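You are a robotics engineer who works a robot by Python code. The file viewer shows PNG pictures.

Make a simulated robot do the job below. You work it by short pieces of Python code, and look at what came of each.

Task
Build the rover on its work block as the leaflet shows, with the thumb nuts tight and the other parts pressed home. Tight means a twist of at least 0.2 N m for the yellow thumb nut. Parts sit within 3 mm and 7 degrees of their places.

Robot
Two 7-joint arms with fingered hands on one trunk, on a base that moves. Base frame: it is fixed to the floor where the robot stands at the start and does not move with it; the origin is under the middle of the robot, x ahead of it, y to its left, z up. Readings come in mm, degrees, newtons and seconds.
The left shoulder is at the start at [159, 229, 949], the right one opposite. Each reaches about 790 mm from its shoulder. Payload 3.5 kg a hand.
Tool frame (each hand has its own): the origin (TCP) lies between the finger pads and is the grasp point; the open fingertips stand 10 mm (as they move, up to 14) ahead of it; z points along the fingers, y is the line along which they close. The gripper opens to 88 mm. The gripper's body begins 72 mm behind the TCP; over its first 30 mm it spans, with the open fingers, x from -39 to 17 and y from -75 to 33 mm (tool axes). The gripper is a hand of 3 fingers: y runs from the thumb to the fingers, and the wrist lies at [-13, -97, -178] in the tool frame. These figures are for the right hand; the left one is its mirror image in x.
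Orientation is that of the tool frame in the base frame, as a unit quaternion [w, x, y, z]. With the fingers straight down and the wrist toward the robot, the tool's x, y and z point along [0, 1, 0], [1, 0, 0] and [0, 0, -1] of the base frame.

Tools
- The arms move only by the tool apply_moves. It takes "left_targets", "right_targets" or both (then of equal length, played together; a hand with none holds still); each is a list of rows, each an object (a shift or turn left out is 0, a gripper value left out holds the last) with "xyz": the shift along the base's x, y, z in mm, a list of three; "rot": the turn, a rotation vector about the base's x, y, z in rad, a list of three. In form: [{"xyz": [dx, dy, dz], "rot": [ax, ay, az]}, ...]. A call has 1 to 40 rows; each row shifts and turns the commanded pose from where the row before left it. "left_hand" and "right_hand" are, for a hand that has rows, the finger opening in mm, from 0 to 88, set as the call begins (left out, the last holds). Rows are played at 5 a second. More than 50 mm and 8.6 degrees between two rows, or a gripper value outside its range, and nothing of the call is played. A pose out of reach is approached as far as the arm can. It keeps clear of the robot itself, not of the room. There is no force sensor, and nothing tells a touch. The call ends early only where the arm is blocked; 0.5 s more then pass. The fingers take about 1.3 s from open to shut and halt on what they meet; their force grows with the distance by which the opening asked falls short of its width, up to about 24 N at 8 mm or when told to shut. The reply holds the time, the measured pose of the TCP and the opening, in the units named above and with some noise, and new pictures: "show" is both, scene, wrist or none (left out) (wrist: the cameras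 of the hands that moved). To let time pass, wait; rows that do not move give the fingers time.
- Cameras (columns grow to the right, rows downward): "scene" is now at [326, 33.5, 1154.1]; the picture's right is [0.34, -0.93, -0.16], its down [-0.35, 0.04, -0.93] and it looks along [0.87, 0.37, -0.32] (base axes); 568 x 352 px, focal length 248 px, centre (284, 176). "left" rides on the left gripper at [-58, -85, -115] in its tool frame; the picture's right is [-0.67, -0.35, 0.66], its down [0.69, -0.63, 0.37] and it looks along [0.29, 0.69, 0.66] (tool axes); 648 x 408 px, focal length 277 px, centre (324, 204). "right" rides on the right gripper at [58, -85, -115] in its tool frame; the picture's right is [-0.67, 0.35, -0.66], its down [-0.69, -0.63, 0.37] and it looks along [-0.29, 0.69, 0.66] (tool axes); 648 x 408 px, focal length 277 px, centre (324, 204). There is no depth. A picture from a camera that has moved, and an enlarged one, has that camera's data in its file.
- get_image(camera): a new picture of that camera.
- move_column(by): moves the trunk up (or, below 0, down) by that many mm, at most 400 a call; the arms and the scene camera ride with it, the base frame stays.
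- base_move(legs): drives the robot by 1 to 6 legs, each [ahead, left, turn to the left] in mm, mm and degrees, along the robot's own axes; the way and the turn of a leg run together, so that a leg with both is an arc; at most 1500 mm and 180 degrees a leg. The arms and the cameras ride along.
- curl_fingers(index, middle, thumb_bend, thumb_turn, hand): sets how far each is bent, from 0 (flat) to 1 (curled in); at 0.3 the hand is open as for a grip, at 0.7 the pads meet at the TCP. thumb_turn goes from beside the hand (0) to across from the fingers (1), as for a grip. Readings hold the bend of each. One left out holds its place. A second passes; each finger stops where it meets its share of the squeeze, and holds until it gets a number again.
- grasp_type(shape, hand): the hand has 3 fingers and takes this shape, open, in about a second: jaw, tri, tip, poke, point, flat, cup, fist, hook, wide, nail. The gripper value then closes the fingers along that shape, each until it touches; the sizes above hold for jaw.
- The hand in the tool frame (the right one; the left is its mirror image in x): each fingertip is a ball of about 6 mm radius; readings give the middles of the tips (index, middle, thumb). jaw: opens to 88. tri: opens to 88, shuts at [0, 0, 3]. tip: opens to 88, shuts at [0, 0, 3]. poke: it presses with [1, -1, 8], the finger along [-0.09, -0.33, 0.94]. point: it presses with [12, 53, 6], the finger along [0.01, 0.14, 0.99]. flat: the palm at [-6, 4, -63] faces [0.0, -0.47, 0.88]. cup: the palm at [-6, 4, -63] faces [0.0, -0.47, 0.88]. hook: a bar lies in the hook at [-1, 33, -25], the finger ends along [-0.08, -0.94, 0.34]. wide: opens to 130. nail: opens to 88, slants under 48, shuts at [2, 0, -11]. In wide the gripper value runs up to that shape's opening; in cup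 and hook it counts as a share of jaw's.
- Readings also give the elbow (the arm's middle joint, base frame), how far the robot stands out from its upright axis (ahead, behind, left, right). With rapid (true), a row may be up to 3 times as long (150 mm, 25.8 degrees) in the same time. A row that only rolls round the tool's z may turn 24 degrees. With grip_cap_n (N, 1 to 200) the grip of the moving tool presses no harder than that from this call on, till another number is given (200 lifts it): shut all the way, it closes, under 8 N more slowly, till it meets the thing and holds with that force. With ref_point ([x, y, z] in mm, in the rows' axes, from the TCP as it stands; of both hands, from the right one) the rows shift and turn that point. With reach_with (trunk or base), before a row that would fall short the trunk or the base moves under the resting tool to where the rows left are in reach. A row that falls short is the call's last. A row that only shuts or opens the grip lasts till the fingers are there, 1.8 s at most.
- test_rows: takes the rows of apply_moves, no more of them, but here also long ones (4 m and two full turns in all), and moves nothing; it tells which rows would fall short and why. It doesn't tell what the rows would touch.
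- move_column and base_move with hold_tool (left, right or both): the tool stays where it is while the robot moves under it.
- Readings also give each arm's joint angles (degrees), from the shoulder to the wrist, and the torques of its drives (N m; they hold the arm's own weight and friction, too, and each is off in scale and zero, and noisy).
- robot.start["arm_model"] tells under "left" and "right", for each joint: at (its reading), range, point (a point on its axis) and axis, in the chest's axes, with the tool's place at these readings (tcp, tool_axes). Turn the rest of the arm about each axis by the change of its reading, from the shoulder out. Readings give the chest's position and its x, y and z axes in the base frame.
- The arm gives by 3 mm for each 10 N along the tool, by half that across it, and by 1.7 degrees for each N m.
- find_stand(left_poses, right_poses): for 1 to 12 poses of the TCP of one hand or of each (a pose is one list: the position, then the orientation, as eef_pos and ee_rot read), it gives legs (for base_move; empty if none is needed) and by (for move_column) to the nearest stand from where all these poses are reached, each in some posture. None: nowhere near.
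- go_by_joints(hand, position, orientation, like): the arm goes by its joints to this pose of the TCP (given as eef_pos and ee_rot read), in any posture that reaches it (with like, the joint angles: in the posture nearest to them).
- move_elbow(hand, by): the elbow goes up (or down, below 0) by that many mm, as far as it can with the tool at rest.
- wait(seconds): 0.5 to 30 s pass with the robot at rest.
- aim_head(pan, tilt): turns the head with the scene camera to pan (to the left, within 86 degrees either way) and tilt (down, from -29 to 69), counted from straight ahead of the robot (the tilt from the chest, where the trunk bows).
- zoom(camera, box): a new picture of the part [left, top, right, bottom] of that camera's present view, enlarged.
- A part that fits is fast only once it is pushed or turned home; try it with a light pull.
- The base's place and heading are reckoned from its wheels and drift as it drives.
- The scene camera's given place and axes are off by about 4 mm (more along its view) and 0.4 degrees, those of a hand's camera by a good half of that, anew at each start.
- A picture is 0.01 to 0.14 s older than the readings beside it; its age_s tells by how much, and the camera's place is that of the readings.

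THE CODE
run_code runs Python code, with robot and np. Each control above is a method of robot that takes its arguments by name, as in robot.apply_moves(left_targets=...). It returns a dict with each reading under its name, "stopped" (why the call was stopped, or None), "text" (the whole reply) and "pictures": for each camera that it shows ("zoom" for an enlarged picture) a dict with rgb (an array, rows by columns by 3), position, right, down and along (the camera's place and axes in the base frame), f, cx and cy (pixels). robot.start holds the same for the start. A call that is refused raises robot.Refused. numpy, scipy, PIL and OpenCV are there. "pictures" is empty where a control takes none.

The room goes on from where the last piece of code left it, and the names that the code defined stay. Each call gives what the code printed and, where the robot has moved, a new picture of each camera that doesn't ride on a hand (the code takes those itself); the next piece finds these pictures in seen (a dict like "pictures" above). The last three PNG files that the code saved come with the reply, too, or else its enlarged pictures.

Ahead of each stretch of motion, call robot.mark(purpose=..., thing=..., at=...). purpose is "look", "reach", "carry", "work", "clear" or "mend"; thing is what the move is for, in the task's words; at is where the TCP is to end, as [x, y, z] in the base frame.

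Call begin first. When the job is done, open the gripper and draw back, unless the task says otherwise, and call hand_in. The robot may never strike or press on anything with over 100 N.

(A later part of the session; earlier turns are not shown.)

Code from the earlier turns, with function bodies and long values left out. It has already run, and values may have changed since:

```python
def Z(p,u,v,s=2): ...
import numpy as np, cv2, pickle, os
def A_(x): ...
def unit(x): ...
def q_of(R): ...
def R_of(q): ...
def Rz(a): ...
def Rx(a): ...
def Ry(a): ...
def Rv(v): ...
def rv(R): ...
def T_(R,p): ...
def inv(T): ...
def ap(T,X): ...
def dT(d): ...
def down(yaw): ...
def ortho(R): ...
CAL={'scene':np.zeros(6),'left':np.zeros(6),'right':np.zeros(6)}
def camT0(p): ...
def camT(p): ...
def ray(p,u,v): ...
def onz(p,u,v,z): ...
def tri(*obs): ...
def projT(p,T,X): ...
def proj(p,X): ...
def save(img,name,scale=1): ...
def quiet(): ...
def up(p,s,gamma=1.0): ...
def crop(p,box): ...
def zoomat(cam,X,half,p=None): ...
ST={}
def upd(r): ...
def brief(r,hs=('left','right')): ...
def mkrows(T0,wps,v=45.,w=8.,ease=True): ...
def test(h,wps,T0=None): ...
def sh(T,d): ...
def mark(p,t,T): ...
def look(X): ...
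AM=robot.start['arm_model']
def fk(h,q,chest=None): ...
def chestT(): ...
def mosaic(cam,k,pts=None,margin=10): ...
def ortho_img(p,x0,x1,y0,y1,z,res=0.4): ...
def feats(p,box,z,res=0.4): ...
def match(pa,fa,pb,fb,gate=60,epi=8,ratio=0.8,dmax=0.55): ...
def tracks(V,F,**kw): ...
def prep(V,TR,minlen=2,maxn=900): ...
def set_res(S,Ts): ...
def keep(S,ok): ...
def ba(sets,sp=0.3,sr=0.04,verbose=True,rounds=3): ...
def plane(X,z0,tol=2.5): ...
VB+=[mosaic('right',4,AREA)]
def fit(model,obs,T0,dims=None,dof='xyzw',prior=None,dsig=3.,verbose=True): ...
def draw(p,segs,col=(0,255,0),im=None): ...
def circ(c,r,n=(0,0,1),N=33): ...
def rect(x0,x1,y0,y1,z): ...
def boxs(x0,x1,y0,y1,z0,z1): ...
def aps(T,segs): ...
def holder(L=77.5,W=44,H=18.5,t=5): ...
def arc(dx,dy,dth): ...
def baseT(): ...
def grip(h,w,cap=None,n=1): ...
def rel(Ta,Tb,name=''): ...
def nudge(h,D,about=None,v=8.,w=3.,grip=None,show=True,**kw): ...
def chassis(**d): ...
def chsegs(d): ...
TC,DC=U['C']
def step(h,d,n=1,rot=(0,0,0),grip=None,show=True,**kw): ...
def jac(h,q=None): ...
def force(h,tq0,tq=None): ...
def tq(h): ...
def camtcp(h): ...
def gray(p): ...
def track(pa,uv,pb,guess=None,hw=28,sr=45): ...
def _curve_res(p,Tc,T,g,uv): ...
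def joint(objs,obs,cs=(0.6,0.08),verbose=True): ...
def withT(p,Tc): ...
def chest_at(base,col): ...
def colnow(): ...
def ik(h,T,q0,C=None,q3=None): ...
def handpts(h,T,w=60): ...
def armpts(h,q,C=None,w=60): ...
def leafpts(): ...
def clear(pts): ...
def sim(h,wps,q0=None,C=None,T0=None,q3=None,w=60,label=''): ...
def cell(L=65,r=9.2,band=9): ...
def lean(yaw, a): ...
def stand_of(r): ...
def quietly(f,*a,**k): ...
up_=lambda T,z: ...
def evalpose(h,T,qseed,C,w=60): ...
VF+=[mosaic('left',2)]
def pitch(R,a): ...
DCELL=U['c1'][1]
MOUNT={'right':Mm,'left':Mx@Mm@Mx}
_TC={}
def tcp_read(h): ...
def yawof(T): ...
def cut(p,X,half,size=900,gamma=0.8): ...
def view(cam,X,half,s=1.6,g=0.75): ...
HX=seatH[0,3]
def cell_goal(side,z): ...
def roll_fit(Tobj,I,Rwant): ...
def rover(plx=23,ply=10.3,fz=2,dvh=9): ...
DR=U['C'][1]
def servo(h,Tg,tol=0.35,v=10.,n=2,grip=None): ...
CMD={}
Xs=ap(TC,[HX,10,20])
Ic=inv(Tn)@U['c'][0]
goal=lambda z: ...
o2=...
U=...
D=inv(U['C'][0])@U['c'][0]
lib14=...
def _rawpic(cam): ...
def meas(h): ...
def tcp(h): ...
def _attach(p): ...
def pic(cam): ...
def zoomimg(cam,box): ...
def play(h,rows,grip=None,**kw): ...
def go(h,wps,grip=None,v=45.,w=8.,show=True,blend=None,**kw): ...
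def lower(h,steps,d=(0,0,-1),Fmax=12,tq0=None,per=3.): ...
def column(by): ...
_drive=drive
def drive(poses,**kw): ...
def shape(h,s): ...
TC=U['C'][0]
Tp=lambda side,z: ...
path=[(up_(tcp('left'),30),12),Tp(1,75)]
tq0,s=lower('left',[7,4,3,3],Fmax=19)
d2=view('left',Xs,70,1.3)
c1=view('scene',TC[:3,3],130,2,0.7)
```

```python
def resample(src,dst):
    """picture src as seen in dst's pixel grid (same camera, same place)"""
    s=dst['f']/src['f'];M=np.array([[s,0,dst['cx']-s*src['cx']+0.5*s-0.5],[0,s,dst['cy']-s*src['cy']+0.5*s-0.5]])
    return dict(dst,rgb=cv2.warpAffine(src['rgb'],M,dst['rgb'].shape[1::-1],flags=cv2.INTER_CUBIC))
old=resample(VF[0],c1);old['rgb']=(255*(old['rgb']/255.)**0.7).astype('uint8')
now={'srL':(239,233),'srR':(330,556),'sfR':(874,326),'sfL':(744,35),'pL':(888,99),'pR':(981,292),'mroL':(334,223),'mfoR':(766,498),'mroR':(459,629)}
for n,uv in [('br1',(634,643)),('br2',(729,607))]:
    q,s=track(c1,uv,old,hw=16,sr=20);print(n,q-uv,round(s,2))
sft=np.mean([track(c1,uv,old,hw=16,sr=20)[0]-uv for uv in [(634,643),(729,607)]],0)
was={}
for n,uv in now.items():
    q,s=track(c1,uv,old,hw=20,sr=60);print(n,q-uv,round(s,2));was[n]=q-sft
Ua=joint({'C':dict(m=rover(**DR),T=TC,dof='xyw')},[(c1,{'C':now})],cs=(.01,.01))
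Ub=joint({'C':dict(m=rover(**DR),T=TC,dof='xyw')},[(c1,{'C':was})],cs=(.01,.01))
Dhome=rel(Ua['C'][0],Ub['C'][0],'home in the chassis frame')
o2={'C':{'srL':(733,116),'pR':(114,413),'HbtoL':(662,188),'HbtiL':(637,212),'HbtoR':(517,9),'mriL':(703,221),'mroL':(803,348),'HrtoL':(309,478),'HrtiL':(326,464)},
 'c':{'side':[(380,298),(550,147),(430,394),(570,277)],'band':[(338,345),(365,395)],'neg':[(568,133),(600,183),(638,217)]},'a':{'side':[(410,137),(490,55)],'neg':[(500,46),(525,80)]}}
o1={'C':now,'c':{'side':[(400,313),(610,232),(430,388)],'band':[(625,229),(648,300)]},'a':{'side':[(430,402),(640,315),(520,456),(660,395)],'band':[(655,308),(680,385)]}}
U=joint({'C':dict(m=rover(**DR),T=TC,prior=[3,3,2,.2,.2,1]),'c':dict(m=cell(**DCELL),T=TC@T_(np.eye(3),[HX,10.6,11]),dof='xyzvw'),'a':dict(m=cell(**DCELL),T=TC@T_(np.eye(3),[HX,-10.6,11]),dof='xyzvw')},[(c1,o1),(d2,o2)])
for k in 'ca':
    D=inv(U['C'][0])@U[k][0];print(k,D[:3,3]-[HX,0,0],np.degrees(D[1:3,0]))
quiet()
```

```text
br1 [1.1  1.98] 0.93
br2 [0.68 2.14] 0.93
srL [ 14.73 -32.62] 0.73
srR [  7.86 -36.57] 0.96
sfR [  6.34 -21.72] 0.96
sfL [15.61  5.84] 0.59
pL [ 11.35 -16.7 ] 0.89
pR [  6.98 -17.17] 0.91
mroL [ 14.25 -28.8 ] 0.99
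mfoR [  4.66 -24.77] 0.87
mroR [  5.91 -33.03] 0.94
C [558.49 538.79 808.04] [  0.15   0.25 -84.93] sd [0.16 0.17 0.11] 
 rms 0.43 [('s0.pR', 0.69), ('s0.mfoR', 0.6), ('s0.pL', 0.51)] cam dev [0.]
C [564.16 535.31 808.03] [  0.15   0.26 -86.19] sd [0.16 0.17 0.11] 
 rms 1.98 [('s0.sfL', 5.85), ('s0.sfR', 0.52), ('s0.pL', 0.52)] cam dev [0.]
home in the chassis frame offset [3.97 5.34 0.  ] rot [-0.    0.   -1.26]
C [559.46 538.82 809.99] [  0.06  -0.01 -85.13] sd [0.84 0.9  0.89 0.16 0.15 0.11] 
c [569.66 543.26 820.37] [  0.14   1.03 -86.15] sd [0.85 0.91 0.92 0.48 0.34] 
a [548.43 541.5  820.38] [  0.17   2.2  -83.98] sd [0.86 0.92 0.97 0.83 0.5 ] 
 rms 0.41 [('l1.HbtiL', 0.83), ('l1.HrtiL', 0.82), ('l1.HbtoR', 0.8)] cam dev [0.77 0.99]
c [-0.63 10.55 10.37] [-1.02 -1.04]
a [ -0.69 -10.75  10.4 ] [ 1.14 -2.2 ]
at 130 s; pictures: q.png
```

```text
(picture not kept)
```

```python
TC=U['C'][0];Tn=U['cams'][1]@inv(dT(CAL['left']))@inv(MOUNT['left']);print(Tn[:3,3]-tcp('left')[:3,3]);CMD['left']=Tn
Tg=T_(down(yawof(TC)-90),ap(TC,[HX-2,0,17.5]))
mark('mend','chassis',Tg)
go('left',[up_(Tg,20)],grip=52,v=15)
go('left',[Tg],v=10)
grip('left',0,10)
Th=TC@Dhome
go('left',[up_(Th@inv(TC)@Tg,0.3)],v=3.5)
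grip('left',52)
TC=Th
mark('clear','chassis',up_(Tg,70))
go('left',[(up_(tcp('left'),30),15),T_(lean(-120,10),[700,560,900])])
c2_=view('scene',U['C'][0][:3,3],130,2,0.7);cur=resample(c2_,c1)
sf2=np.mean([track(c1,uv,cur,hw=16,sr=20)[0]-uv for uv in [(634,643),(729,607)]],0);print(sf2)
nw={n:track(c1,uv,cur,hw=20,sr=60)[0]-sf2 for n,uv in now.items() if n not in ('sfL','srL')}
Uc=joint({'C':dict(m=rover(**DR),T=Ua['C'][0],dof='xyw')},[(c1,{'C':nw})],cs=(.01,.01));rel(Uc['C'][0],Ub['C'][0],'left over')
save(c2_,'a.png',0.7)
```

```text
[-3.13 -1.22  1.83]
left at [559.  543.7 847.5] e [ 1.  -0.7  0.3] [ 0.1 -0.2 -0.1] w 23.9 q [ 68.  70. -75. 126. 134. -78. -58.] elb [ 714.  810. 1101.] t 130.7
left at [559.  543.7 827.5] e [ 1.7 -1.7  0.2] [ 0.1 -0.1 -0. ] w 52.5 q [ 66.  68. -76. 124. 131. -76. -59.] elb [ 714.  812. 1087.] t 131.8
width 35.3 tips [[-4.7, 24.1, 2.8], [9.3, 25.7, 2.3], [-0.5, -22.0, 2.9]] pos [559.7, 541.6, 828.0] None
left at [564.8 540.2 827.8] e [ 1.2  0.1 -0.5] [ 0.2  0.1 -0.1] w 35.7 q [ 66.  67. -76. 122. 132. -78. -60.] elb [ 717.  805. 1089.] t 137.9
width 52.2 tips [[-5.4, 31.4, 3.6], [8.3, 32.4, 2.7], [0.3, -32.8, 3.5]] pos [566.2, 540.5, 826.3] None
left at [701.2 559.3 899.5] e [ 3.4 -1.9 -1.3] [0.1 0.  0. ] w 52.7 q [ 69.  86. -72. 110. 147. -67. -40.] elb [ 686.  878. 1160.] t 142.2
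[1.62 4.13]
C [563.72 536.27 808.04] [  0.15   0.26 -86.48] sd [0.17 0.18 0.11] 
 rms 0.29 [('s0.mfoR', 0.56), ('s0.pR', 0.32), ('s0.pL', 0.29)] cam dev [0.]
left over offset [0.99 0.38 0.  ] rot [-0.    0.    0.29]
at 142 s; pictures: scene, a.png
```

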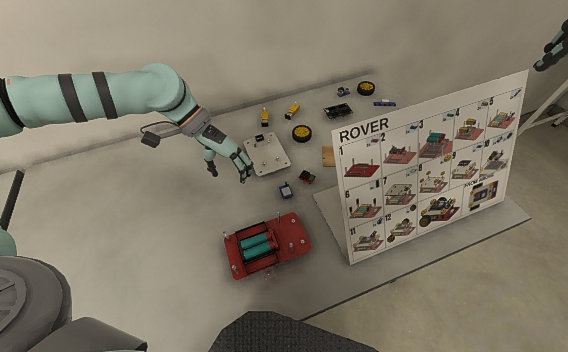

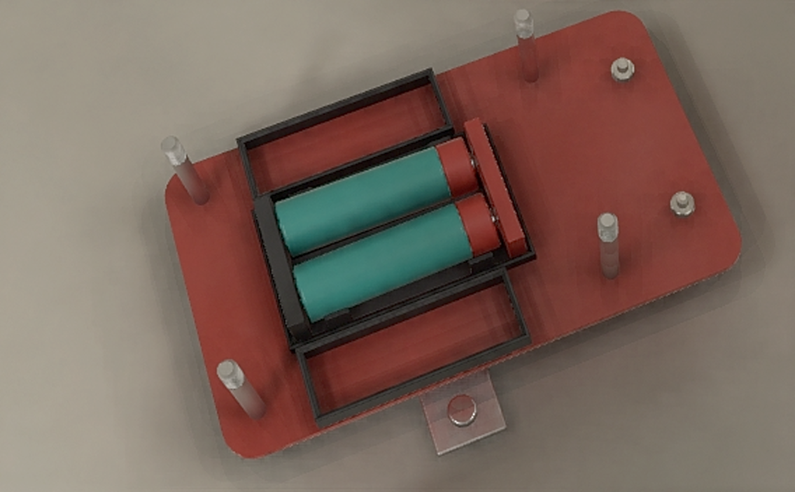

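```python
TC=sh(Uc['C'][0],[0,0,2.0])
m1=view('scene',[980,370,790],110,2,0.8);save(m1,'a.png')
m2=cut(VF[2],[980,370,790],110,1100);save(m2,'b.png')
m3=cut(VB[4],[975,410,790],100,900);save(m3,'c.png')
```

```text
at 142 s; pictures: a.png, b.png, c.png
```

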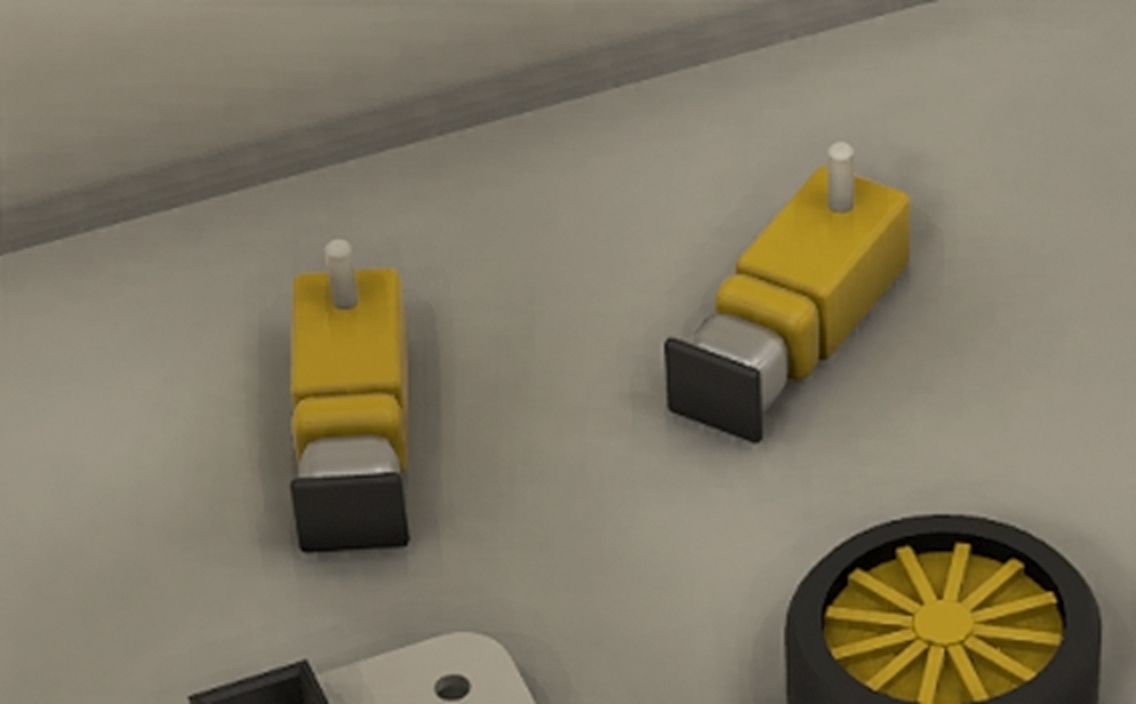

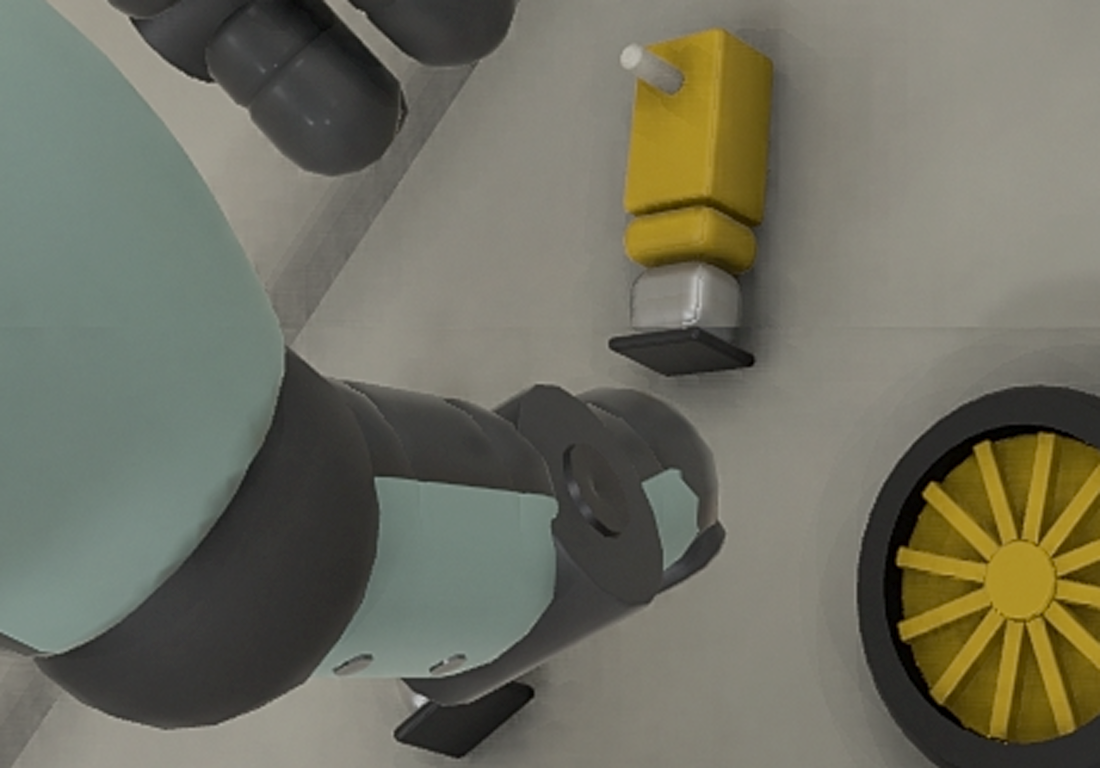

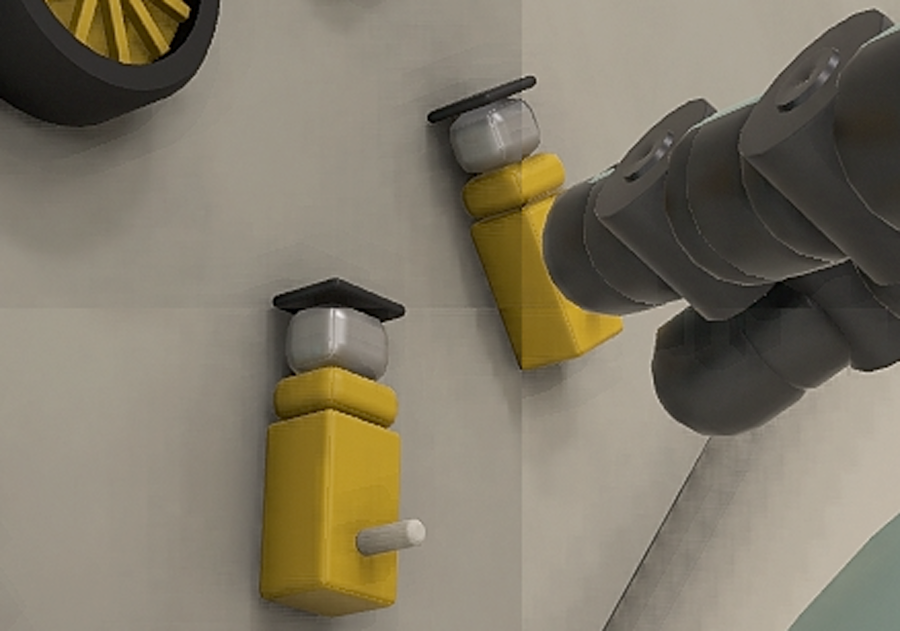

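```python
def motor(L=64,W=22,T=18.5,sx=-20,sl=15,gl=38):
    M={}
    for e,x_ in (('c',L/2),('g',-L/2),('m',-L/2+gl)):
        for s,y_ in (('+',W/2),('-',-W/2)):
            for t,z_ in (('t',T/2),('b',-T/2)): M[e+s+t]=[x_,y_,z_]
    for s,y_ in (('+',W/2),('-',-W/2)):
        for t,z_ in (('t',T/2),('b',-T/2)): M['e'+s+t]=[[-L/2,y_,z_],[L/2,y_,z_]]
    M['shaft']=[sx,0,T/2+sl];M['root']=[sx,0,T/2];return M
m2['px']=2.5
ob=[(m1,{'m1':{'c-t':(665,340),'c+t':(760,372),'c+b':(761,442),'c-b':(668,409),'g-t':(822,166),'g+t':(910,194),'g+b':(910,263),'shaft':(841,150),'root':(841,204)},
         'm2':{'c-t':(291,481),'c+t':(402,474),'c+b':(410,545),'c-b':(300,551),'g-t':(294,272),'g+t':(399,268),'shaft':(338,247),'root':(345,301)}}),
    (m2,{'m1':{'c-t':(608,344),'c+t':(692,330),'c+b':(755,362),'c-b':(668,377),'g+t':(722,28),'g+b':(773,58),'shaft':(632,56),'root':(673,81)},'m2':{'c-t':(394,738),'c-b':(460,758),'c+b':(535,692)}})]
DM=dict(L=64,W=22,T=18.5,sx=-20,sl=15)
U=joint({'m1':dict(m=motor,T=T_(Rz(131),[983,321,788.3]),dims=DM,dof='xyzw',prior=[20,20,1,9,9,20]),'m2':dict(m=motor,T=T_(Rz(166),[984,418,788.3]),dims=DM,dof='xyzw',prior=[20,20,1,9,9,20])},ob)
TM=[U['m1'][0],U['m2'][0]];DM=U['m1'][1]
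quiet()
```

```text
m1 [980.57 322.37 788.21] [  0.     0.   131.55] sd [1.28 1.3  0.81 0.25] {'L': 63.08, 'W': 21.6, 'T': 18.09, 'sx': -21.63, 'sl': 13.79}
m2 [980.41 416.88 788.57] [  0.    0.  165.1] sd [1.38 1.02 0.71 0.23] {'L': 62.75, 'W': 21.87, 'T': 18.53, 'sx': -21.43, 'sl': 13.93}
 rms 0.36 [('l1.c+t', 0.89), ('l1.g+b', 0.68), ('l1.g+t', 0.38)] cam dev [0.44 0.43]
at 142 s; pictures: q.png
```

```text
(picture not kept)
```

```python
def mot_pick(Tm,ln):
    R_=lean(yawof(Tm)-180,ln);return T_(R_,Tm[:3,3]+[0,0,1]-R_@A_([0.4,-0.4,3.4]))
mp=[mot_pick(TM[0],-35),mot_pick(TM[1],55)]
def mot_rest(i,xy,cand):   # motor standing on its narrow side; i=0 right motor, 1 left motor
    return T_(Rz(cand)@Rx(90 if i==0 else -90),[xy[0],xy[1],779+11])
for col in (168,110):
    C=chest_at(ST['robot x, y, heading'],col)
    for i in (1,0):
        I_=inv(mp[i])@TM[i];Tr=mot_rest(i,(800,640),40);Ts=Tr@inv(I_)
        print(col,'motor',i,'shaft dir',Tr[:3,2].round(1),'tool z',Ts[:3,2].round(2))
        q=quietly(sim,'left',[T_(lean(-60,0),[850,480,900])],None,C)
        q=sim('left',[up_(mp[i],45),mp[i],up_(mp[i],50),T_(lean(-80,0),[860,540,880]),up_(Ts,35),Ts,up_(Ts,45),T_(down(-50),[800,640,850]),T_(down(-50),[800,640,800])],q,C)
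quiet()
```

```text
168 motor 1 shaft dir [-0.6  0.8  0. ] tool z [ 0.37 -0.44 -0.82]
 q [ 65.  55. -72.  51. 166. -20.  -8.] err 0 margin -2(j5) leaf/wall/table [200.  15.  58.] elbow [ 718.  754. 1041.]
 q [ 63.  47. -72.  39. 179. -25. -21.] err 0 margin -15(j5) leaf/wall/table [294.  15.  13.] elbow [ 709.  727. 1013.]
 q [ 65.  55. -72.  52. 164. -19.  -6.] err 0 margin -0(j5) leaf/wall/table [310.  15.  63.] elbow [ 719.  756. 1044.]
 q [ 68.  83. -72.  94. 121. -45. -17.] err 0 margin 6(j5) leaf/wall/table [273.  30.  77.] elbow [ 702.  866. 1140.]
 q [  46.   97.  -72.  102.  173.  -45. -140.] err 0 margin -9(j5) leaf/wall/table [281. 155.  67.] elbow [ 652.  937. 1155.]
 q [  43.   93.  -72.   98.  173.  -43. -144.] err 0 margin -9(j5) leaf/wall/table [327. 179.  32.] elbow [ 659.  932. 1131.]
 q [  47.   99.  -72.  103.  173.  -45. -139.] err 0 margin -9(j5) leaf/wall/table [311. 179.  77.] elbow [ 650.  939. 1161.]
 q [ 53. 103. -72. 122.  63. -30.  53.] err 0 margin -10(j5) leaf/wall/table [291. 191.  79.] elbow [ 643.  941. 1182.]
 q [ 47.  96. -72. 118.  50. -28.  61.] err 0 margin 26(j4) leaf/wall/table [302. 199.  48.] elbow [ 656.  934. 1150.]
168 motor 0 shaft dir [ 0.6 -0.8  0. ] tool z [-0.53  0.63 -0.57]
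 q [ 87.  11. -72.   7.  55. -48.  24.] err 4 margin 5(j4) leaf/wall/table [66. 59. 78.] elbow [ 635.  520. 1062.]
 q [ 83.  10. -72.   7.  48. -43.  29.] err 17 margin 5(j4) leaf/wall/table [72. 64. 39.] elbow [ 630.  524. 1040.]
 q [ 86.  13. -72.  12.  55. -50.  26.] err 2 margin 10(j4) leaf/wall/table [74. 59. 82.] elbow [ 644.  528. 1063.]
 q [ 68.  83. -72.  94. 121. -45. -17.] err 0 margin 43(j5) leaf/wall/table [161.  81.  91.] elbow [ 702.  866. 1140.]
 q [  69.   44.  -72.   27.  205. -178.    1.] err 27 margin -45(j5) leaf/wall/table [263.  31.  43.] elbow [ 714.  697. 1033.]
 q [  68.   38.  -72.   17.  195. -173.  -11.] err 28 margin -31(j5) leaf/wall/table [249.  52.  12.] elbow [ 703.  672. 1015.]
 q [  69.   49.  -72.   37.  197. -166.   -5.] err 25 margin -33(j5) leaf/wall/table [291.  50.  55.] elbow [ 719.  720. 1043.]
 q [ 53. 103. -72. 122.  63. -30.  53.] err 0 margin -35(j5) leaf/wall/table [290.  35.  60.] elbow [ 643.  941. 1182.]
 q [ 47.  96. -72. 118.  50. -28.  61.] err 0 margin 26(j4) leaf/wall/table [302. 199.  48.] elbow [ 656.  934. 1150.]
110 motor 1 shaft dir [-0.6  0.8  0. ] tool z [ 0.37 -0.44 -0.82]
 q [ 71.  69. -72.  71. 139. -14.  22.] err 0 margin 25(j5) leaf/wall/table [200.  15.  58.] elbow [ 741.  790. 1022.]
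 q [ 68.  64. -72.  65. 157. -13.   0.] err 0 margin 7(j5) leaf/wall/table [310.  15.  13.] elbow [739. 778. 996.]
 q [ 72.  69. -72.  71. 137. -14.  23.] err 0 margin 27(j5) leaf/wall/table [310.  15.  63.] elbow [ 741.  791. 1025.]
 q [ 79.  93. -72. 102. 126. -50. -11.] err 0 margin 23(j5) leaf/wall/table [273.  30.  77.] elbow [ 704.  875. 1114.]
 q [  54.  111.  -72.  112.  178.  -47. -138.] err 0 margin -14(j5) leaf/wall/table [281. 155.  67.] elbow [ 642.  937. 1145.]
 q [  50.  107.  -72.  109.  178.  -44. -143.] err 0 margin -14(j5) leaf/wall/table [324. 179.  32.] elbow [ 654.  933. 1125.]
 q [  55.  112.  -72.  112.  178.  -48. -136.] err 0 margin -14(j5) leaf/wall/table [311. 179.  77.] elbow [ 639.  939. 1150.]
 q [ 64. 116. -72. 130.  80. -31.  43.] err 0 margin -15(j5) leaf/wall/table [291. 191.  79.] elbow [ 625.  943. 1165.]
 q [ 56. 110. -72. 128.  61. -27.  55.] err 0 margin 16(j4) leaf/wall/table [302. 199.  48.] elbow [ 646.  935. 1142.]
110 motor 0 shaft dir [ 0.6 -0.8  0. ] tool z [-0.53  0.63 -0.57]
 q [ 91.  34. -72.  50.  58. -73.  45.] err 0 margin 44(j4) leaf/wall/table [138.  58.  76.] elbow [ 722.  589. 1025.]
 q [ 87.  30. -72.  45.  53. -68.  44.] err 0 margin 43(j4) leaf/wall/table [142.  58.  31.] elbow [ 712.  580. 1001.]
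 q [ 91.  34. -72.  50.  59. -74.  45.] err 0 margin 48(j4) leaf/wall/table [138.  58.  81.] elbow [ 723.  590. 1028.]
 q [ 79.  93. -72. 102. 126. -50. -11.] err 0 margin 38(j5) leaf/wall/table [173.  81.  91.] elbow [ 704.  875. 1114.]
 q [  74.   60.  -72.   51.  223. -184.   21.] err 21 margin -59(j5) leaf/wall/table [289.  30.  41.] elbow [ 746.  744. 1007.]
 q [  72.   55.  -72.   44.  221. -187.   19.] err 17 margin -57(j5) leaf/wall/table [289.  35.   7.] elbow [742. 728. 986.]
 q [  75.   61.  -72.   52.  225. -186.   24.] err 22 margin -61(j5) leaf/wall/table [299.  36.  51.] elbow [ 747.  747. 1013.]
 q [  64.  116.  -72.  130.  244. -329.  207.] err 0 margin -165(j6) leaf/wall/table [291.  35.  60.] elbow [ 625.  943. 1165.]
 q [  56.  110.  -72.  128.  227. -333.  221.] err 0 margin -169(j6) leaf/wall/table [302. 199.  48.] elbow [ 646.  935. 1142.]
at 142 s; pictures: q.png
```

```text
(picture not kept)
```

```python
def margin(h,T,q,C):
    q,e=ik(h,T,q,C);rg=A_(AM[h]['range']);pts,P=armpts(h,q,C)
    return (np.minimum(q-rg[:,0],rg[:,1]-q).min() if e<1 else -99),q,clear(pts)
mp=[mot_pick(TM[0],-38),mot_pick(TM[1],45)]
C=chest_at(ST['robot x, y, heading'],125)
for i in (1,0):
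    I_=inv(mp[i])@TM[i]
    for xy in ((800,620),(740,640)):
      for psi in (-100,-80,-60,-40,-20,0):
        Ts=mot_rest(i,xy,psi+180)@inv(I_)
        m,q,c=margin('left',Ts,[65,90,-75,110,100,-50,0],C);o=[]
        for ph in (psi+90,psi-90):
            m2_,q2,c2=margin('left',T_(down(ph),[xy[0],xy[1],800]),[60,90,-75,115,100,-50,np.clip(ph+80,-100,140)],C);o.append((ph,round(m2_),int(q2[5])))
        print(i,xy,psi,round(m),q.round(0),A_(c).round(0),o)
quiet()
```

```text
1 (800, 620) -100 13 [ 44. 103. -75. 131. -24. -27.  65.] [290. 235.  26.] [(-10, 12, -75), (-190, 5, -118)]
1 (800, 620) -80 7 [ 47.  97. -75. 137.   6. -58.  64.] [286. 237.  26.] [(10, 14, -97), (-170, 4, -105)]
1 (800, 620) -60 7 [ 52.  86. -75. 137.  28. -90.  78.] [239. 224.  26.] [(30, 2, -116), (-150, 5, -89)]
1 (800, 620) -40 12 [  58.   76.  -75.  132.   53. -120.  100.] [189. 214.  26.] [(50, -22, -130), (-130, 8, -71)]
1 (800, 620) -20 19 [  64.   68.  -75.  124.   83. -145.  128.] [151. 206.  26.] [(70, -43, -139), (-110, 14, -52)]
1 (800, 620) 0 -13 [  68.   62.  -75.  112.  126. -177.  169.] [138. 194.  26.] [(90, -60, -143), (-90, 28, -34)]
1 (740, 640) -100 3 [ 36. 108. -75. 141. -31. -37.  72.] [285. 294.  26.] [(-10, 0, -82), (-190, 10, -107)]
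1 (740, 640) -80 -3 [ 38.  99. -75. 147.   0. -69.  71.] [271. 296.  26.] [(10, 1, -106), (-170, 9, -94)]
1 (740, 640) -60 -4 [  44.   86.  -75.  148.   26. -104.   86.] [249. 283.  26.] [(30, -12, -124), (-150, 10, -78)]
1 (740, 640) -40 1 [  52.   75.  -75.  143.   59. -138.  115.] [196. 265.  26.] [(50, -37, -137), (-130, 12, -61)]
1 (740, 640) -20 -99 [  59.   68.  -75.  135.  110. -177.  163.] [153. 253.  25.] [(70, -57, -142), (-110, 18, -43)]
1 (740, 640) 0 -99 [  65.   65.  -75.  125.  134. -184.  184.] [130. 245.  17.] [(90, -70, -142), (-90, 20, -25)]
0 (800, 620) -100 -28 [  65.   66.  -75.   50.  192. -119.  -20.] [310.  32.  16.] [(-10, 12, -75), (-190, 5, -118)]
0 (800, 620) -80 -26 [ 58.  78. -75.  66. 190. -92. -27.] [318.  62.  16.] [(10, 14, -97), (-170, 4, -105)]
0 (800, 620) -60 -30 [ 51.  88. -75.  82. 194. -65. -36.] [329. 109.  16.] [(30, 2, -116), (-150, 5, -89)]
0 (800, 620) -40 -44 [ 44.  97. -75.  98. 208. -40. -54.] [334. 166.  16.] [(50, -22, -130), (-130, 8, -71)]
0 (800, 620) -20 -94 [  39.  102.  -75.  112.  258.  -24. -102.] [336. 179.  16.] [(70, -43, -139), (-110, 14, -52)]
0 (800, 620) 0 19 [ 37. 102. -75. 125. 122.  38.  12.] [318. 190.  16.] [(90, -60, -143), (-90, 28, -34)]
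0 (740, 640) -100 -21 [  58.   79.  -75.   75.  185. -101.  -28.] [301.  91.  16.] [(-10, 0, -82), (-190, 10, -107)]
0 (740, 640) -80 -24 [ 52.  88. -75.  86. 188. -79. -35.] [308. 121.  16.] [(10, 1, -106), (-170, 9, -94)]
0 (740, 640) -60 -33 [ 44.  97. -75.  98. 197. -56. -47.] [318. 167.  16.] [(30, -12, -124), (-150, 10, -78)]
0 (740, 640) -40 -57 [ 37. 104. -75. 110. 221. -37. -72.] [330. 225.  16.] [(50, -37, -137), (-130, 12, -61)]
0 (740, 640) -20 -109 [  31.  107.  -75.  123.  273.  -32. -117.] [338. 237.  16.] [(70, -57, -142), (-110, 18, -43)]
0 (740, 640) 0 10 [ 27. 106. -75. 134. 113.  49.   9.] [319. 248.  16.] [(90, -70, -142), (-90, 20, -25)]
at 142 s; pictures: q.png
```

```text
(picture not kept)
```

```python
res=[]
i=0;I_=inv(mp[i])@TM[i]
for col in (120,):
  C=chest_at(ST['robot x, y, heading'],col)
  for xy in ((950,430),(930,560),(850,570),(780,570),(700,540),(860,680)):
    for psi in (-90,-60,-30,0,25):
      for q3 in (-90,-70,-45):
        Ts=mot_rest(i,xy,psi+180)@inv(I_)
        m,q,c=margin('left',Ts,[70,70,q3,90,130,-60,10],C)
        if m>8 and min(c)>10 and q[5]<-15:
            o=[]
            for ph in (psi+90,psi-90):
                m2_,q2,c2=margin('left',T_(down(ph),[xy[0],xy[1],800]),[70,70,q3,95,100,-60,np.clip(ph+90,-100,140)],C);o.append((ph,round(m2_),int(q2[5]),int(min(c2))))
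            res.append((round(m),xy,psi,q.round(0).tolist(),A_(c).round(0).tolist(),o))
res.sort(key=lambda a:-a[0]);[print(*r_) for r_ in res[:14]]
quiet()
```

```text
55 (950, 430) 0 [48.0, 62.0, -45.0, 85.0, 37.0, -29.0, 117.0] [280.0, 54.0, 16.0] [(90, -99, -137, 57), (-90, 44, -75, 47)]
25 (950, 430) -30 [56.0, 57.0, -45.0, 58.0, 139.0, -41.0, 7.0] [313.0, 39.0, 16.0] [(60, 20, -123, 48), (-120, -99, -104, 21)]
23 (950, 430) 0 [62.0, 69.0, -70.0, 86.0, 18.0, -23.0, 149.0] [280.0, 54.0, 16.0] [(90, -99, -125, 57), (-90, 26, -64, 47)]
13 (950, 430) 25 [48.0, 55.0, -45.0, 93.0, 23.0, -66.0, 159.0] [233.0, 70.0, 16.0] [(115, -99, -148, 53), (-65, 64, -62, 48)]
at 142 s; pictures: q.png
```

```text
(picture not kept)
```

```python
MX=(DC['mx0']+DC['mx1'])/2;MY=(DC['my0']+DC['my1'])/2
def mot_seat(side,z=0): return TC@T_(Rx(-90*side),[MX,side*MY,11+z])
for col in (125,168):
    C=chest_at(ST['robot x, y, heading'],col)
    for ln in (45,55):
        I_=inv(mot_pick(TM[1],ln))@TM[1];Ts=mot_seat(1,10)@inv(I_)
        for q3 in (-70,-95,-115):
            m,q,c=margin('left',Ts,[90,60,q3,110,150,-130,-100],C);print(col,ln,q3,round(m),q.round(0),A_(c).round(0))
C=chest_at(ST['robot x, y, heading'],125)
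for i,psi in ((1,-35),(0,-35)):
    I_=inv(mp[i])@TM[i];Tr=mot_rest(i,(948,425),psi+180);Ts=Tr@inv(I_);Tg=T_(down(psi+90),[948,425,800])
    q=quietly(sim,'left',[T_(lean(-60,0),[850,480,900])],None,C,q3=-55)
    print('motor',i);q=sim('left',[up_(mp[i],45),mp[i],up_(Ts,35),Ts,up_(Ts,40),up_(Tg,45),Tg,up_(Tg,90),T_(down(-60),[780,500,900]),T_(down(-177),[601-74*(1-i),540,890]),T_(down(-177),[601-74*(1-i),540,830])],q,C)
quiet()
```

```text
125 45 -70 -18 [  73.   57.  -70.  105.  182. -147. -119.] [110. 239.  68.]
125 45 -95 -10 [  92.   59.  -95.  105.  174. -123. -145.] [110. 233.  68.]
125 45 -115 -10 [ 106.   56. -115.  105.  174. -110. -162.] [110. 242.  68.]
125 55 -70 -11 [  75.   58.  -70.  110.  175. -143. -113.] [ 83. 237.  73.]
125 55 -95 -3 [  94.   60.  -95.  110.  167. -119. -138.] [ 83. 234.  73.]
125 55 -115 -2 [ 110.   56. -115.  110.  166. -104. -154.] [ 83. 245.  73.]
168 45 -70 -13 [  66.   51.  -70.   96.  177. -150. -122.] [110. 261.  68.]
168 45 -95 -5 [  83.   53.  -95.   96.  169. -124. -149.] [110. 250.  68.]
168 45 -115 -7 [  97.   50. -115.   96.  171. -109. -166.] [110. 256.  68.]
168 55 -70 -5 [  67.   52.  -70.  102.  169. -146. -116.] [ 83. 259.  73.]
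168 55 -95 3 [  85.   54.  -95.  102.  161. -119. -142.] [ 83. 249.  73.]
168 55 -115 2 [ 100.   50. -115.  102.  162. -103. -158.] [ 83. 257.  73.]
motor 1
 q [ 64.  62. -55.  69.  97. -29.  55.] err 0 margin 44(j4) leaf/wall/table [196.  16.  66.] elbow [ 732.  782. 1009.]
 q [ 61.  58. -55.  63. 100. -25.  46.] err 0 margin 61(j4) leaf/wall/table [312.  16.  21.] elbow [727. 770. 985.]
 q [  72.   39.  -55.   73.   46. -106.   64.] err 0 margin 58(j6) leaf/wall/table [146.  22.  33.] elbow [720. 657. 976.]
 q [  69.   36.  -55.   69.   41. -101.   63.] err 0 margin 59(j2) leaf/wall/table [153.  78.  26.] elbow [711. 653. 958.]
 q [  72.   39.  -55.   73.   47. -106.   64.] err 0 margin 58(j6) leaf/wall/table [144.  78.  66.] elbow [721. 658. 979.]
 q [  87.   30.  -55.   37.   84. -130.  156.] err 0 margin 16(j7) leaf/wall/table [138.  63.  69.] elbow [ 708.  581. 1034.]
 q [  85.   26.  -55.   30.   76. -120.  150.] err 0 margin 22(j7) leaf/wall/table [137.  71.  48.] elbow [ 697.  569. 1015.]
 q [  91.   32.  -55.   40.   91. -138.  160.] err 0 margin 12(j7) leaf/wall/table [144.  71.  93.] elbow [ 714.  586. 1056.]
 q [ 68.  88. -55. 124.  88. -61.  53.] err 0 margin 11(j7) leaf/wall/table [120.  82. 139.] elbow [ 705.  874. 1106.]
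 q [ 70.  75. -55. 126. 153. -97. -48.] err 0 margin 11(j5) leaf/wall/table [123. 242. 138.] elbow [ 731.  818. 1069.]
 q [ 61.  70. -55. 124. 142. -95. -51.] err 0 margin 16(j5) leaf/wall/table [129. 244.  78.] elbow [ 726.  818. 1026.]
motor 0
 q [ 83.  26. -55.  43.  42. -74.  38.] err 0 margin 41(j4) leaf/wall/table [124.  58.  75.] elbow [ 698.  576. 1007.]
 q [ 81.  22. -55.  35.  37. -66.  37.] err 0 margin 33(j4) leaf/wall/table [123.  58.  30.] elbow [684. 563. 989.]
 q [ 63.  59. -55.  55. 152. -46.   2.] err 0 margin 12(j5) leaf/wall/table [156.  37.  39.] elbow [731. 769. 997.]
 q [ 62.  55. -55.  48. 155. -47.  -4.] err 0 margin 9(j5) leaf/wall/table [306.  37.  16.] elbow [727. 755. 979.]
 q [ 64.  60. -55.  55. 152. -46.   3.] err 0 margin 12(j5) leaf/wall/table [313.  37.  56.] elbow [ 731.  770. 1000.]
 q [  87.   30.  -55.   37.   84. -130.  156.] err 0 margin 16(j7) leaf/wall/table [144.  43.  58.] elbow [ 708.  581. 1034.]
 q [  85.   26.  -55.   30.   76. -120.  150.] err 0 margin 22(j7) leaf/wall/table [137.  71.  48.] elbow [ 697.  569. 1015.]
 q [  91.   32.  -55.   40.   91. -138.  160.] err 0 margin 12(j7) leaf/wall/table [144.  71.  93.] elbow [ 714.  586. 1056.]
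 q [ 68.  88. -55. 124.  88. -61.  53.] err 0 margin 11(j7) leaf/wall/table [120.  82. 139.] elbow [ 705.  874. 1106.]
 q [ 71.  70. -55. 138. 144. -88. -36.] err 0 margin 6(j4) leaf/wall/table [109. 239. 138.] elbow [ 736.  797. 1055.]
 q [ 59.  65. -55. 136. 133. -90. -38.] err 0 margin 7(j4) leaf/wall/table [113. 243.  78.] elbow [ 725.  802. 1001.]
at 142 s; pictures: q.png
```

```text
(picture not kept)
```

```python
mark('reach','motor',mp[1])
column(-38)
shape('left','tip')
go('left',[T_(lean(-50,25),[900,480,880]),up_(mp[1],32)],grip=77)
d2=view('left',TM[1][:3,3],70,1.6)
def motsegs(d): return boxs(-d['L']/2,d['L']/2,-d['W']/2,d['W']/2,-d['T']/2,d['T']/2)+[circ([d['sx'],0,d['T']/2+d['sl']],2.5)]
save(d2,'a.png')
m1=view('scene',[975,440,800],130,1.6,0.8);save(m1,'b.png')
```

```text
col 131.0 
tip [[0.3, 49.0, 1.6], [7.1, -3.6, -38.3], [-0.1, -48.7, 2.2]]
left at [980.9 419.2 824.6] e [-1.2  1.   1. ] [ 0.1  0.  -0.1] w 74.7 q [ 64.  61. -60.  65. 103. -24.  48.] elb [ 726.  774. 1015.] t 149.0
at 149 s; pictures: scene, a.png, b.png
```

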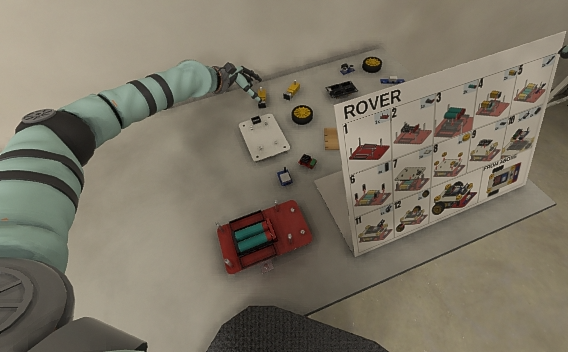

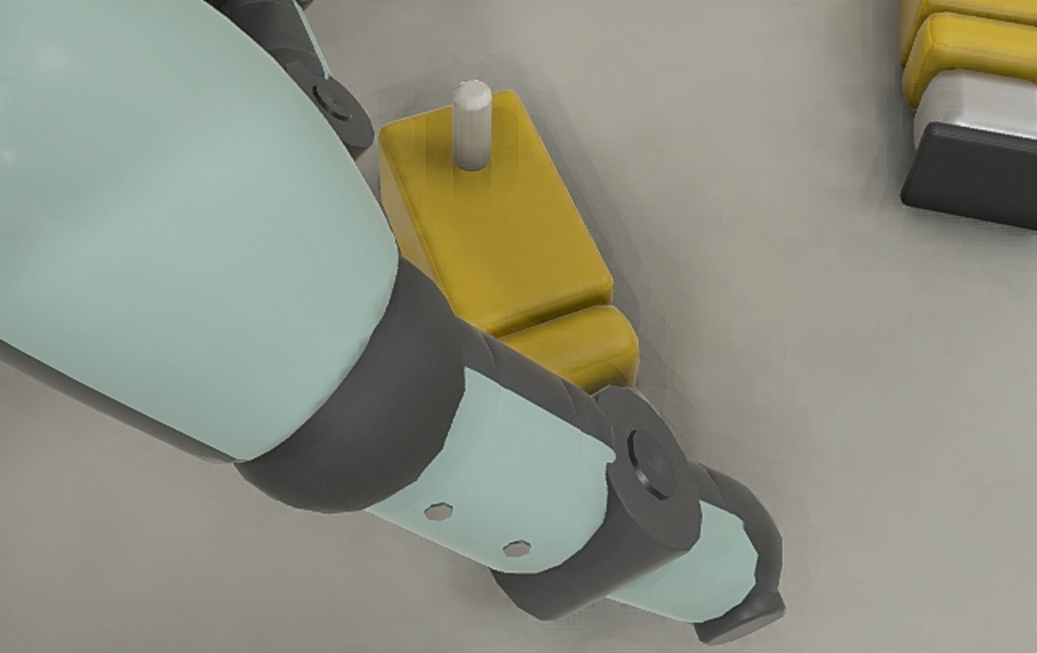

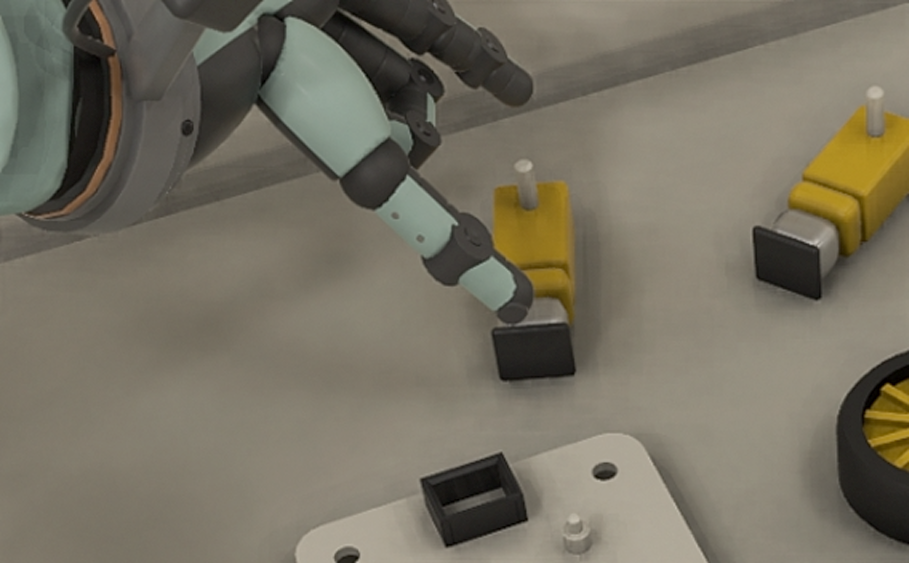

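```python
DM=dict(L=63.6,W=22,T=18.4,sx=-21.6,sl=13.9,gl=38)
ob=[(d2,{'m2':{'g+t':(516,88),'g-t':(376,126),'shaft':(473,93),'root':(473,158),'m+t':(616,288)},'m1':{'c-t':(928,120),'c-b':(898,205)}}),
    (m1,{'m2':{'c-t':(491,327),'c+t':(570,322),'c+b':(577,375),'c-b':(499,381),'g-t':(494,186),'g+t':(568,181),'shaft':(525,166)},'m1':{'c-t':(752,225),'c+t':(821,249),'c+b':(821,300),'c-b':(756,276),'shaft':(875,92)}})]
U=joint({'m1':dict(m=motor(**DM),T=TM[0],dof='xyzw',prior=[5,5,1,9,9,5]),'m2':dict(m=lambda gl:motor(**dict(DM,gl=gl)),dims=dict(gl=38),T=TM[1],dof='xyzw',prior=[5,5,1,9,9,5])},ob)
DM['gl']=U['m2'][1]['gl']
def anchor(h,U,i):
    Tn=U['cams'][i]@inv(dT(CAL[h]))@inv(MOUNT[h]);print('anchor shift',(Tn[:3,3]-tcp(h)[:3,3]).round(2));CMD[h]=Tn;return Tn
anchor('left',U,0);TM=[U['m1'][0],U['m2'][0]]
mp[1]=mot_pick(TM[1],45)
go('left',[(up_(mp[1],15),12),(mp[1],8)])
grip('left',0,18)
I_=inv(tcp('left'))@TM[1];Tr=mot_rest(1,(950,425),145);Tr[2,3]=TM[1][2,3]-9.2+11;Ts=Tr@inv(I_)
mark('work','motor',Ts)
go('left',[(up_(tcp('left'),22),12),up_(Ts,22),(up_(Ts,8),10)])
d2=view('left',Tr[:3,3],70,1.4);save(draw(d2,aps(up_(Tr,8),motsegs(DM))),'a.png')
m1=view('scene',Tr[:3,3],110,1.4,0.8);save(draw(m1,aps(up_(Tr,8),motsegs(DM))),'b.png')
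```

```text
m1 [981.14 320.88 788.55] [  0.     0.   131.53] sd [1.09 0.93 0.67 0.59] 
m2 [981.3  415.55 788.2 ] [  0.     0.   164.67] sd [1.18 0.87 0.78 0.29] {'gl': 36.46}
 rms 0.46 [('l0.c-t', 1.02), ('s1.c+t', 0.76), ('s1.shaft', 0.56)] cam dev [0.32 0.41]
anchor shift [0.4  0.1  0.05]
left at [982.2 417.5 791.9] e [-0.5  0.5 -0.3] [0.1 0.1 0.3] w 74.7 q [ 61.  56. -57.  60. 106. -24.  39.] elb [716. 764. 996.] t 150.2
width 61.8 tips [[0.1, 34.2, 2.9], [6.6, -3.1, -41.1], [0.4, -37.7, 2.9]] pos [982.2, 417.4, 792.3] None
left at [948.2 421.8 800.1] e [-1.5 -0.4 -1. ] [ 0.3 -0.1 -0.1] w 61.3 q [ 89.  41. -95.  68.  62. -88.  78.] elb [ 723.  631. 1059.] t 154.9
at 155 s; pictures: scene, a.png, b.png
```

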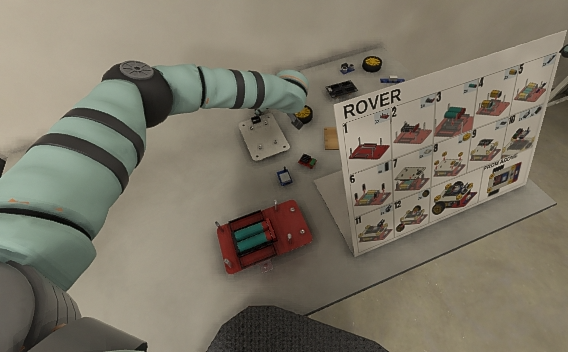

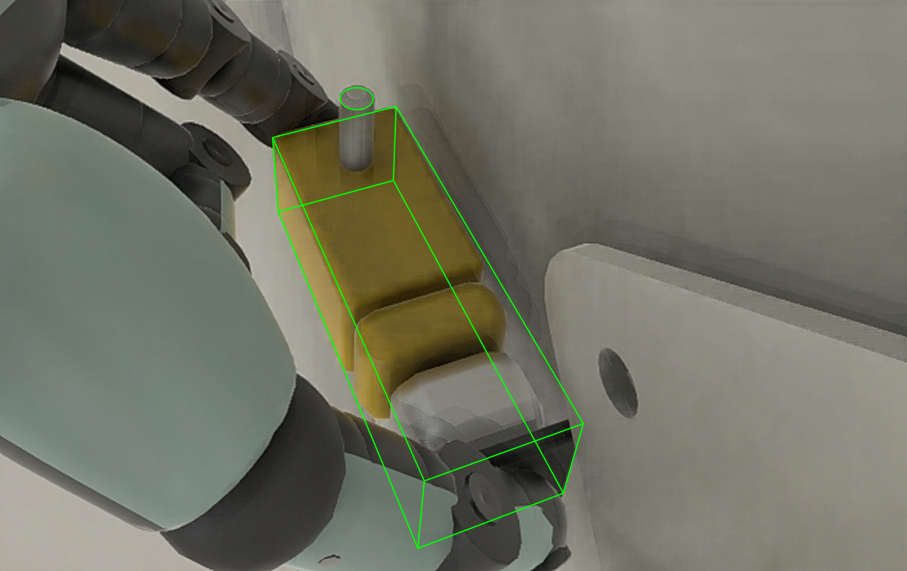

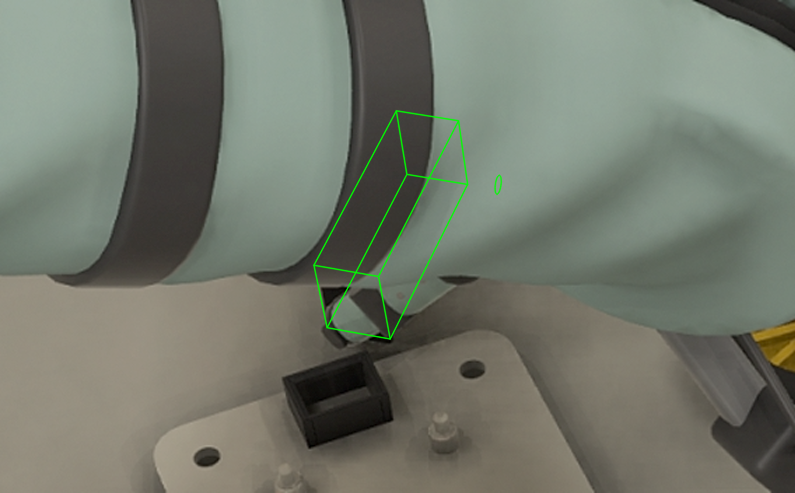

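```python
Tr=sh(Tr,[14,2,0]);Ts=Tr@inv(I_)
go('left',[up_(Ts,3)],v=10)
tq0,s=lower('left',[2.5,1.5],Fmax=2.5)
grip('left',72)
def mot_regrip(Tr,h=18):  # across the thickness, thumb on the rover's left side
    R_=down(yawof(Tr)-90);return T_(R_,ap(T_(Rz(yawof(Tr)),Tr[:3,3]),[-8,0,h-11])-R_@A_([1,0,2.8]))
Tg=mot_regrip(Tr)
path=[(up_(tcp('left'),35),15),T_(lean(10,-20),[962,430,850]),up_(Tg,42)]
sim('left',path+[Tg]);test('left',path+[Tg]);quiet()
```

```text
left at [962.2 423.8 795.1] e [-0.  -0.1 -1. ] [ 0.1 -0.1 -0.2] w 61.3 q [ 89.  40. -95.  64.  61. -84.  74.] elb [ 726.  633. 1054.] t 155.9
 cmd 2.5 lag 0.5 F [ 0.4  0.7 -2.6] w 61.3
width 71.8 tips [[-0.4, 42.5, 2.8], [6.5, -3.7, -42.1], [-0.6, -41.1, 3.2]] pos [962.4, 424.5, 792.5] None
 q [ 92.  42. -95.  66.  64. -86.  73.] err 0 margin 52(j3) leaf/wall/table [146.  61.  62.] elbow [ 725.  633. 1073.]
 q [ 97.  35. -95.  42.  95. -98. 102.] err 0 margin 40(j4) leaf/wall/table [145.  43.  69.] elbow [ 710.  591. 1087.]
 q [  96.   25.  -95.   18.  107. -106.  140.] err 11 margin 10(j4) leaf/wall/table [101.  41.  91.] elbow [ 683.  547. 1066.]
 q [  92.   24.  -95.   18.  104. -101.  140.] err 17 margin 16(j4) leaf/wall/table [118.  59.  52.] elbow [ 681.  549. 1045.]
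left hand would fall short: row 3, 4 (row 3: the arm is stretched; short by 6.0 mm and 14.0 degrees; the last pose is in reach with the trunk moved by -100.0 mm; with reach_with the robot looks for a place from which the rows are in reach)
left fingertips at the last pose, as now bent (base frame): [[995.0, 457.0, 796.0], [962.0, 423.0, 841.0], [946.0, 388.0, 796.0]]
at 159 s; pictures: scene, q.png
```

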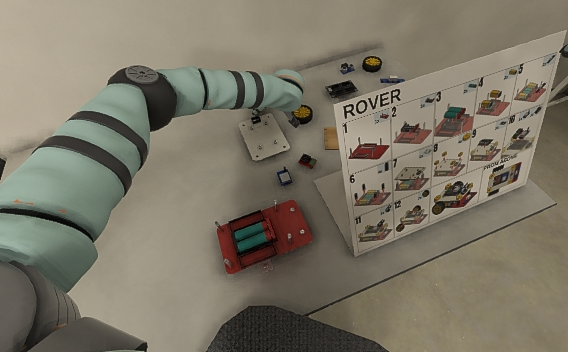

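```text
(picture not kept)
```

```python
def mot_regrip(Tr,h=17.5,ln=6):
    R_=lean(yawof(Tr)-90,ln);return T_(R_,ap(T_(Rz(yawof(Tr)),Tr[:3,3]),[-8,0,h-11])-R_@A_([1,0,2.8]))
Tg=mot_regrip(Tr)
mark('reach','motor',Tg)
go('left',[(up_(tcp('left'),35),15),T_(lean(15,-10),[955,432,875])])
column(-25)
shape('left','jaw')
go('left',[up_(Tg,32)],grip=34)
d2=view('left',Tr[:3,3],70,1.5);save(draw(d2,aps(Tr,motsegs(DM))),'a.png')
```

```text
left at [954.9 432.2 875. ] e [-0.4  0.7  0.1] [ 0.2 -0.3  0.1] w 71.8 q [  94.   46.  -81.   60.   91. -106.  117.] elb [ 729.  645. 1096.] t 161.4
col 106.0 
jaw [[-4.6, 49.2, 2.3], [9.3, 46.4, 4.3], [0.1, -49.8, 0.3]]
left at [971.1 422.  831.4] e [-0.3  0.1  0.2] [ 0.3 -0.2 -0.1] w 33.2 q [  86.   34.  -53.   44.   79. -128.  158.] elb [ 719.  596. 1012.] t 166.0
at 166 s; pictures: scene, a.png
```

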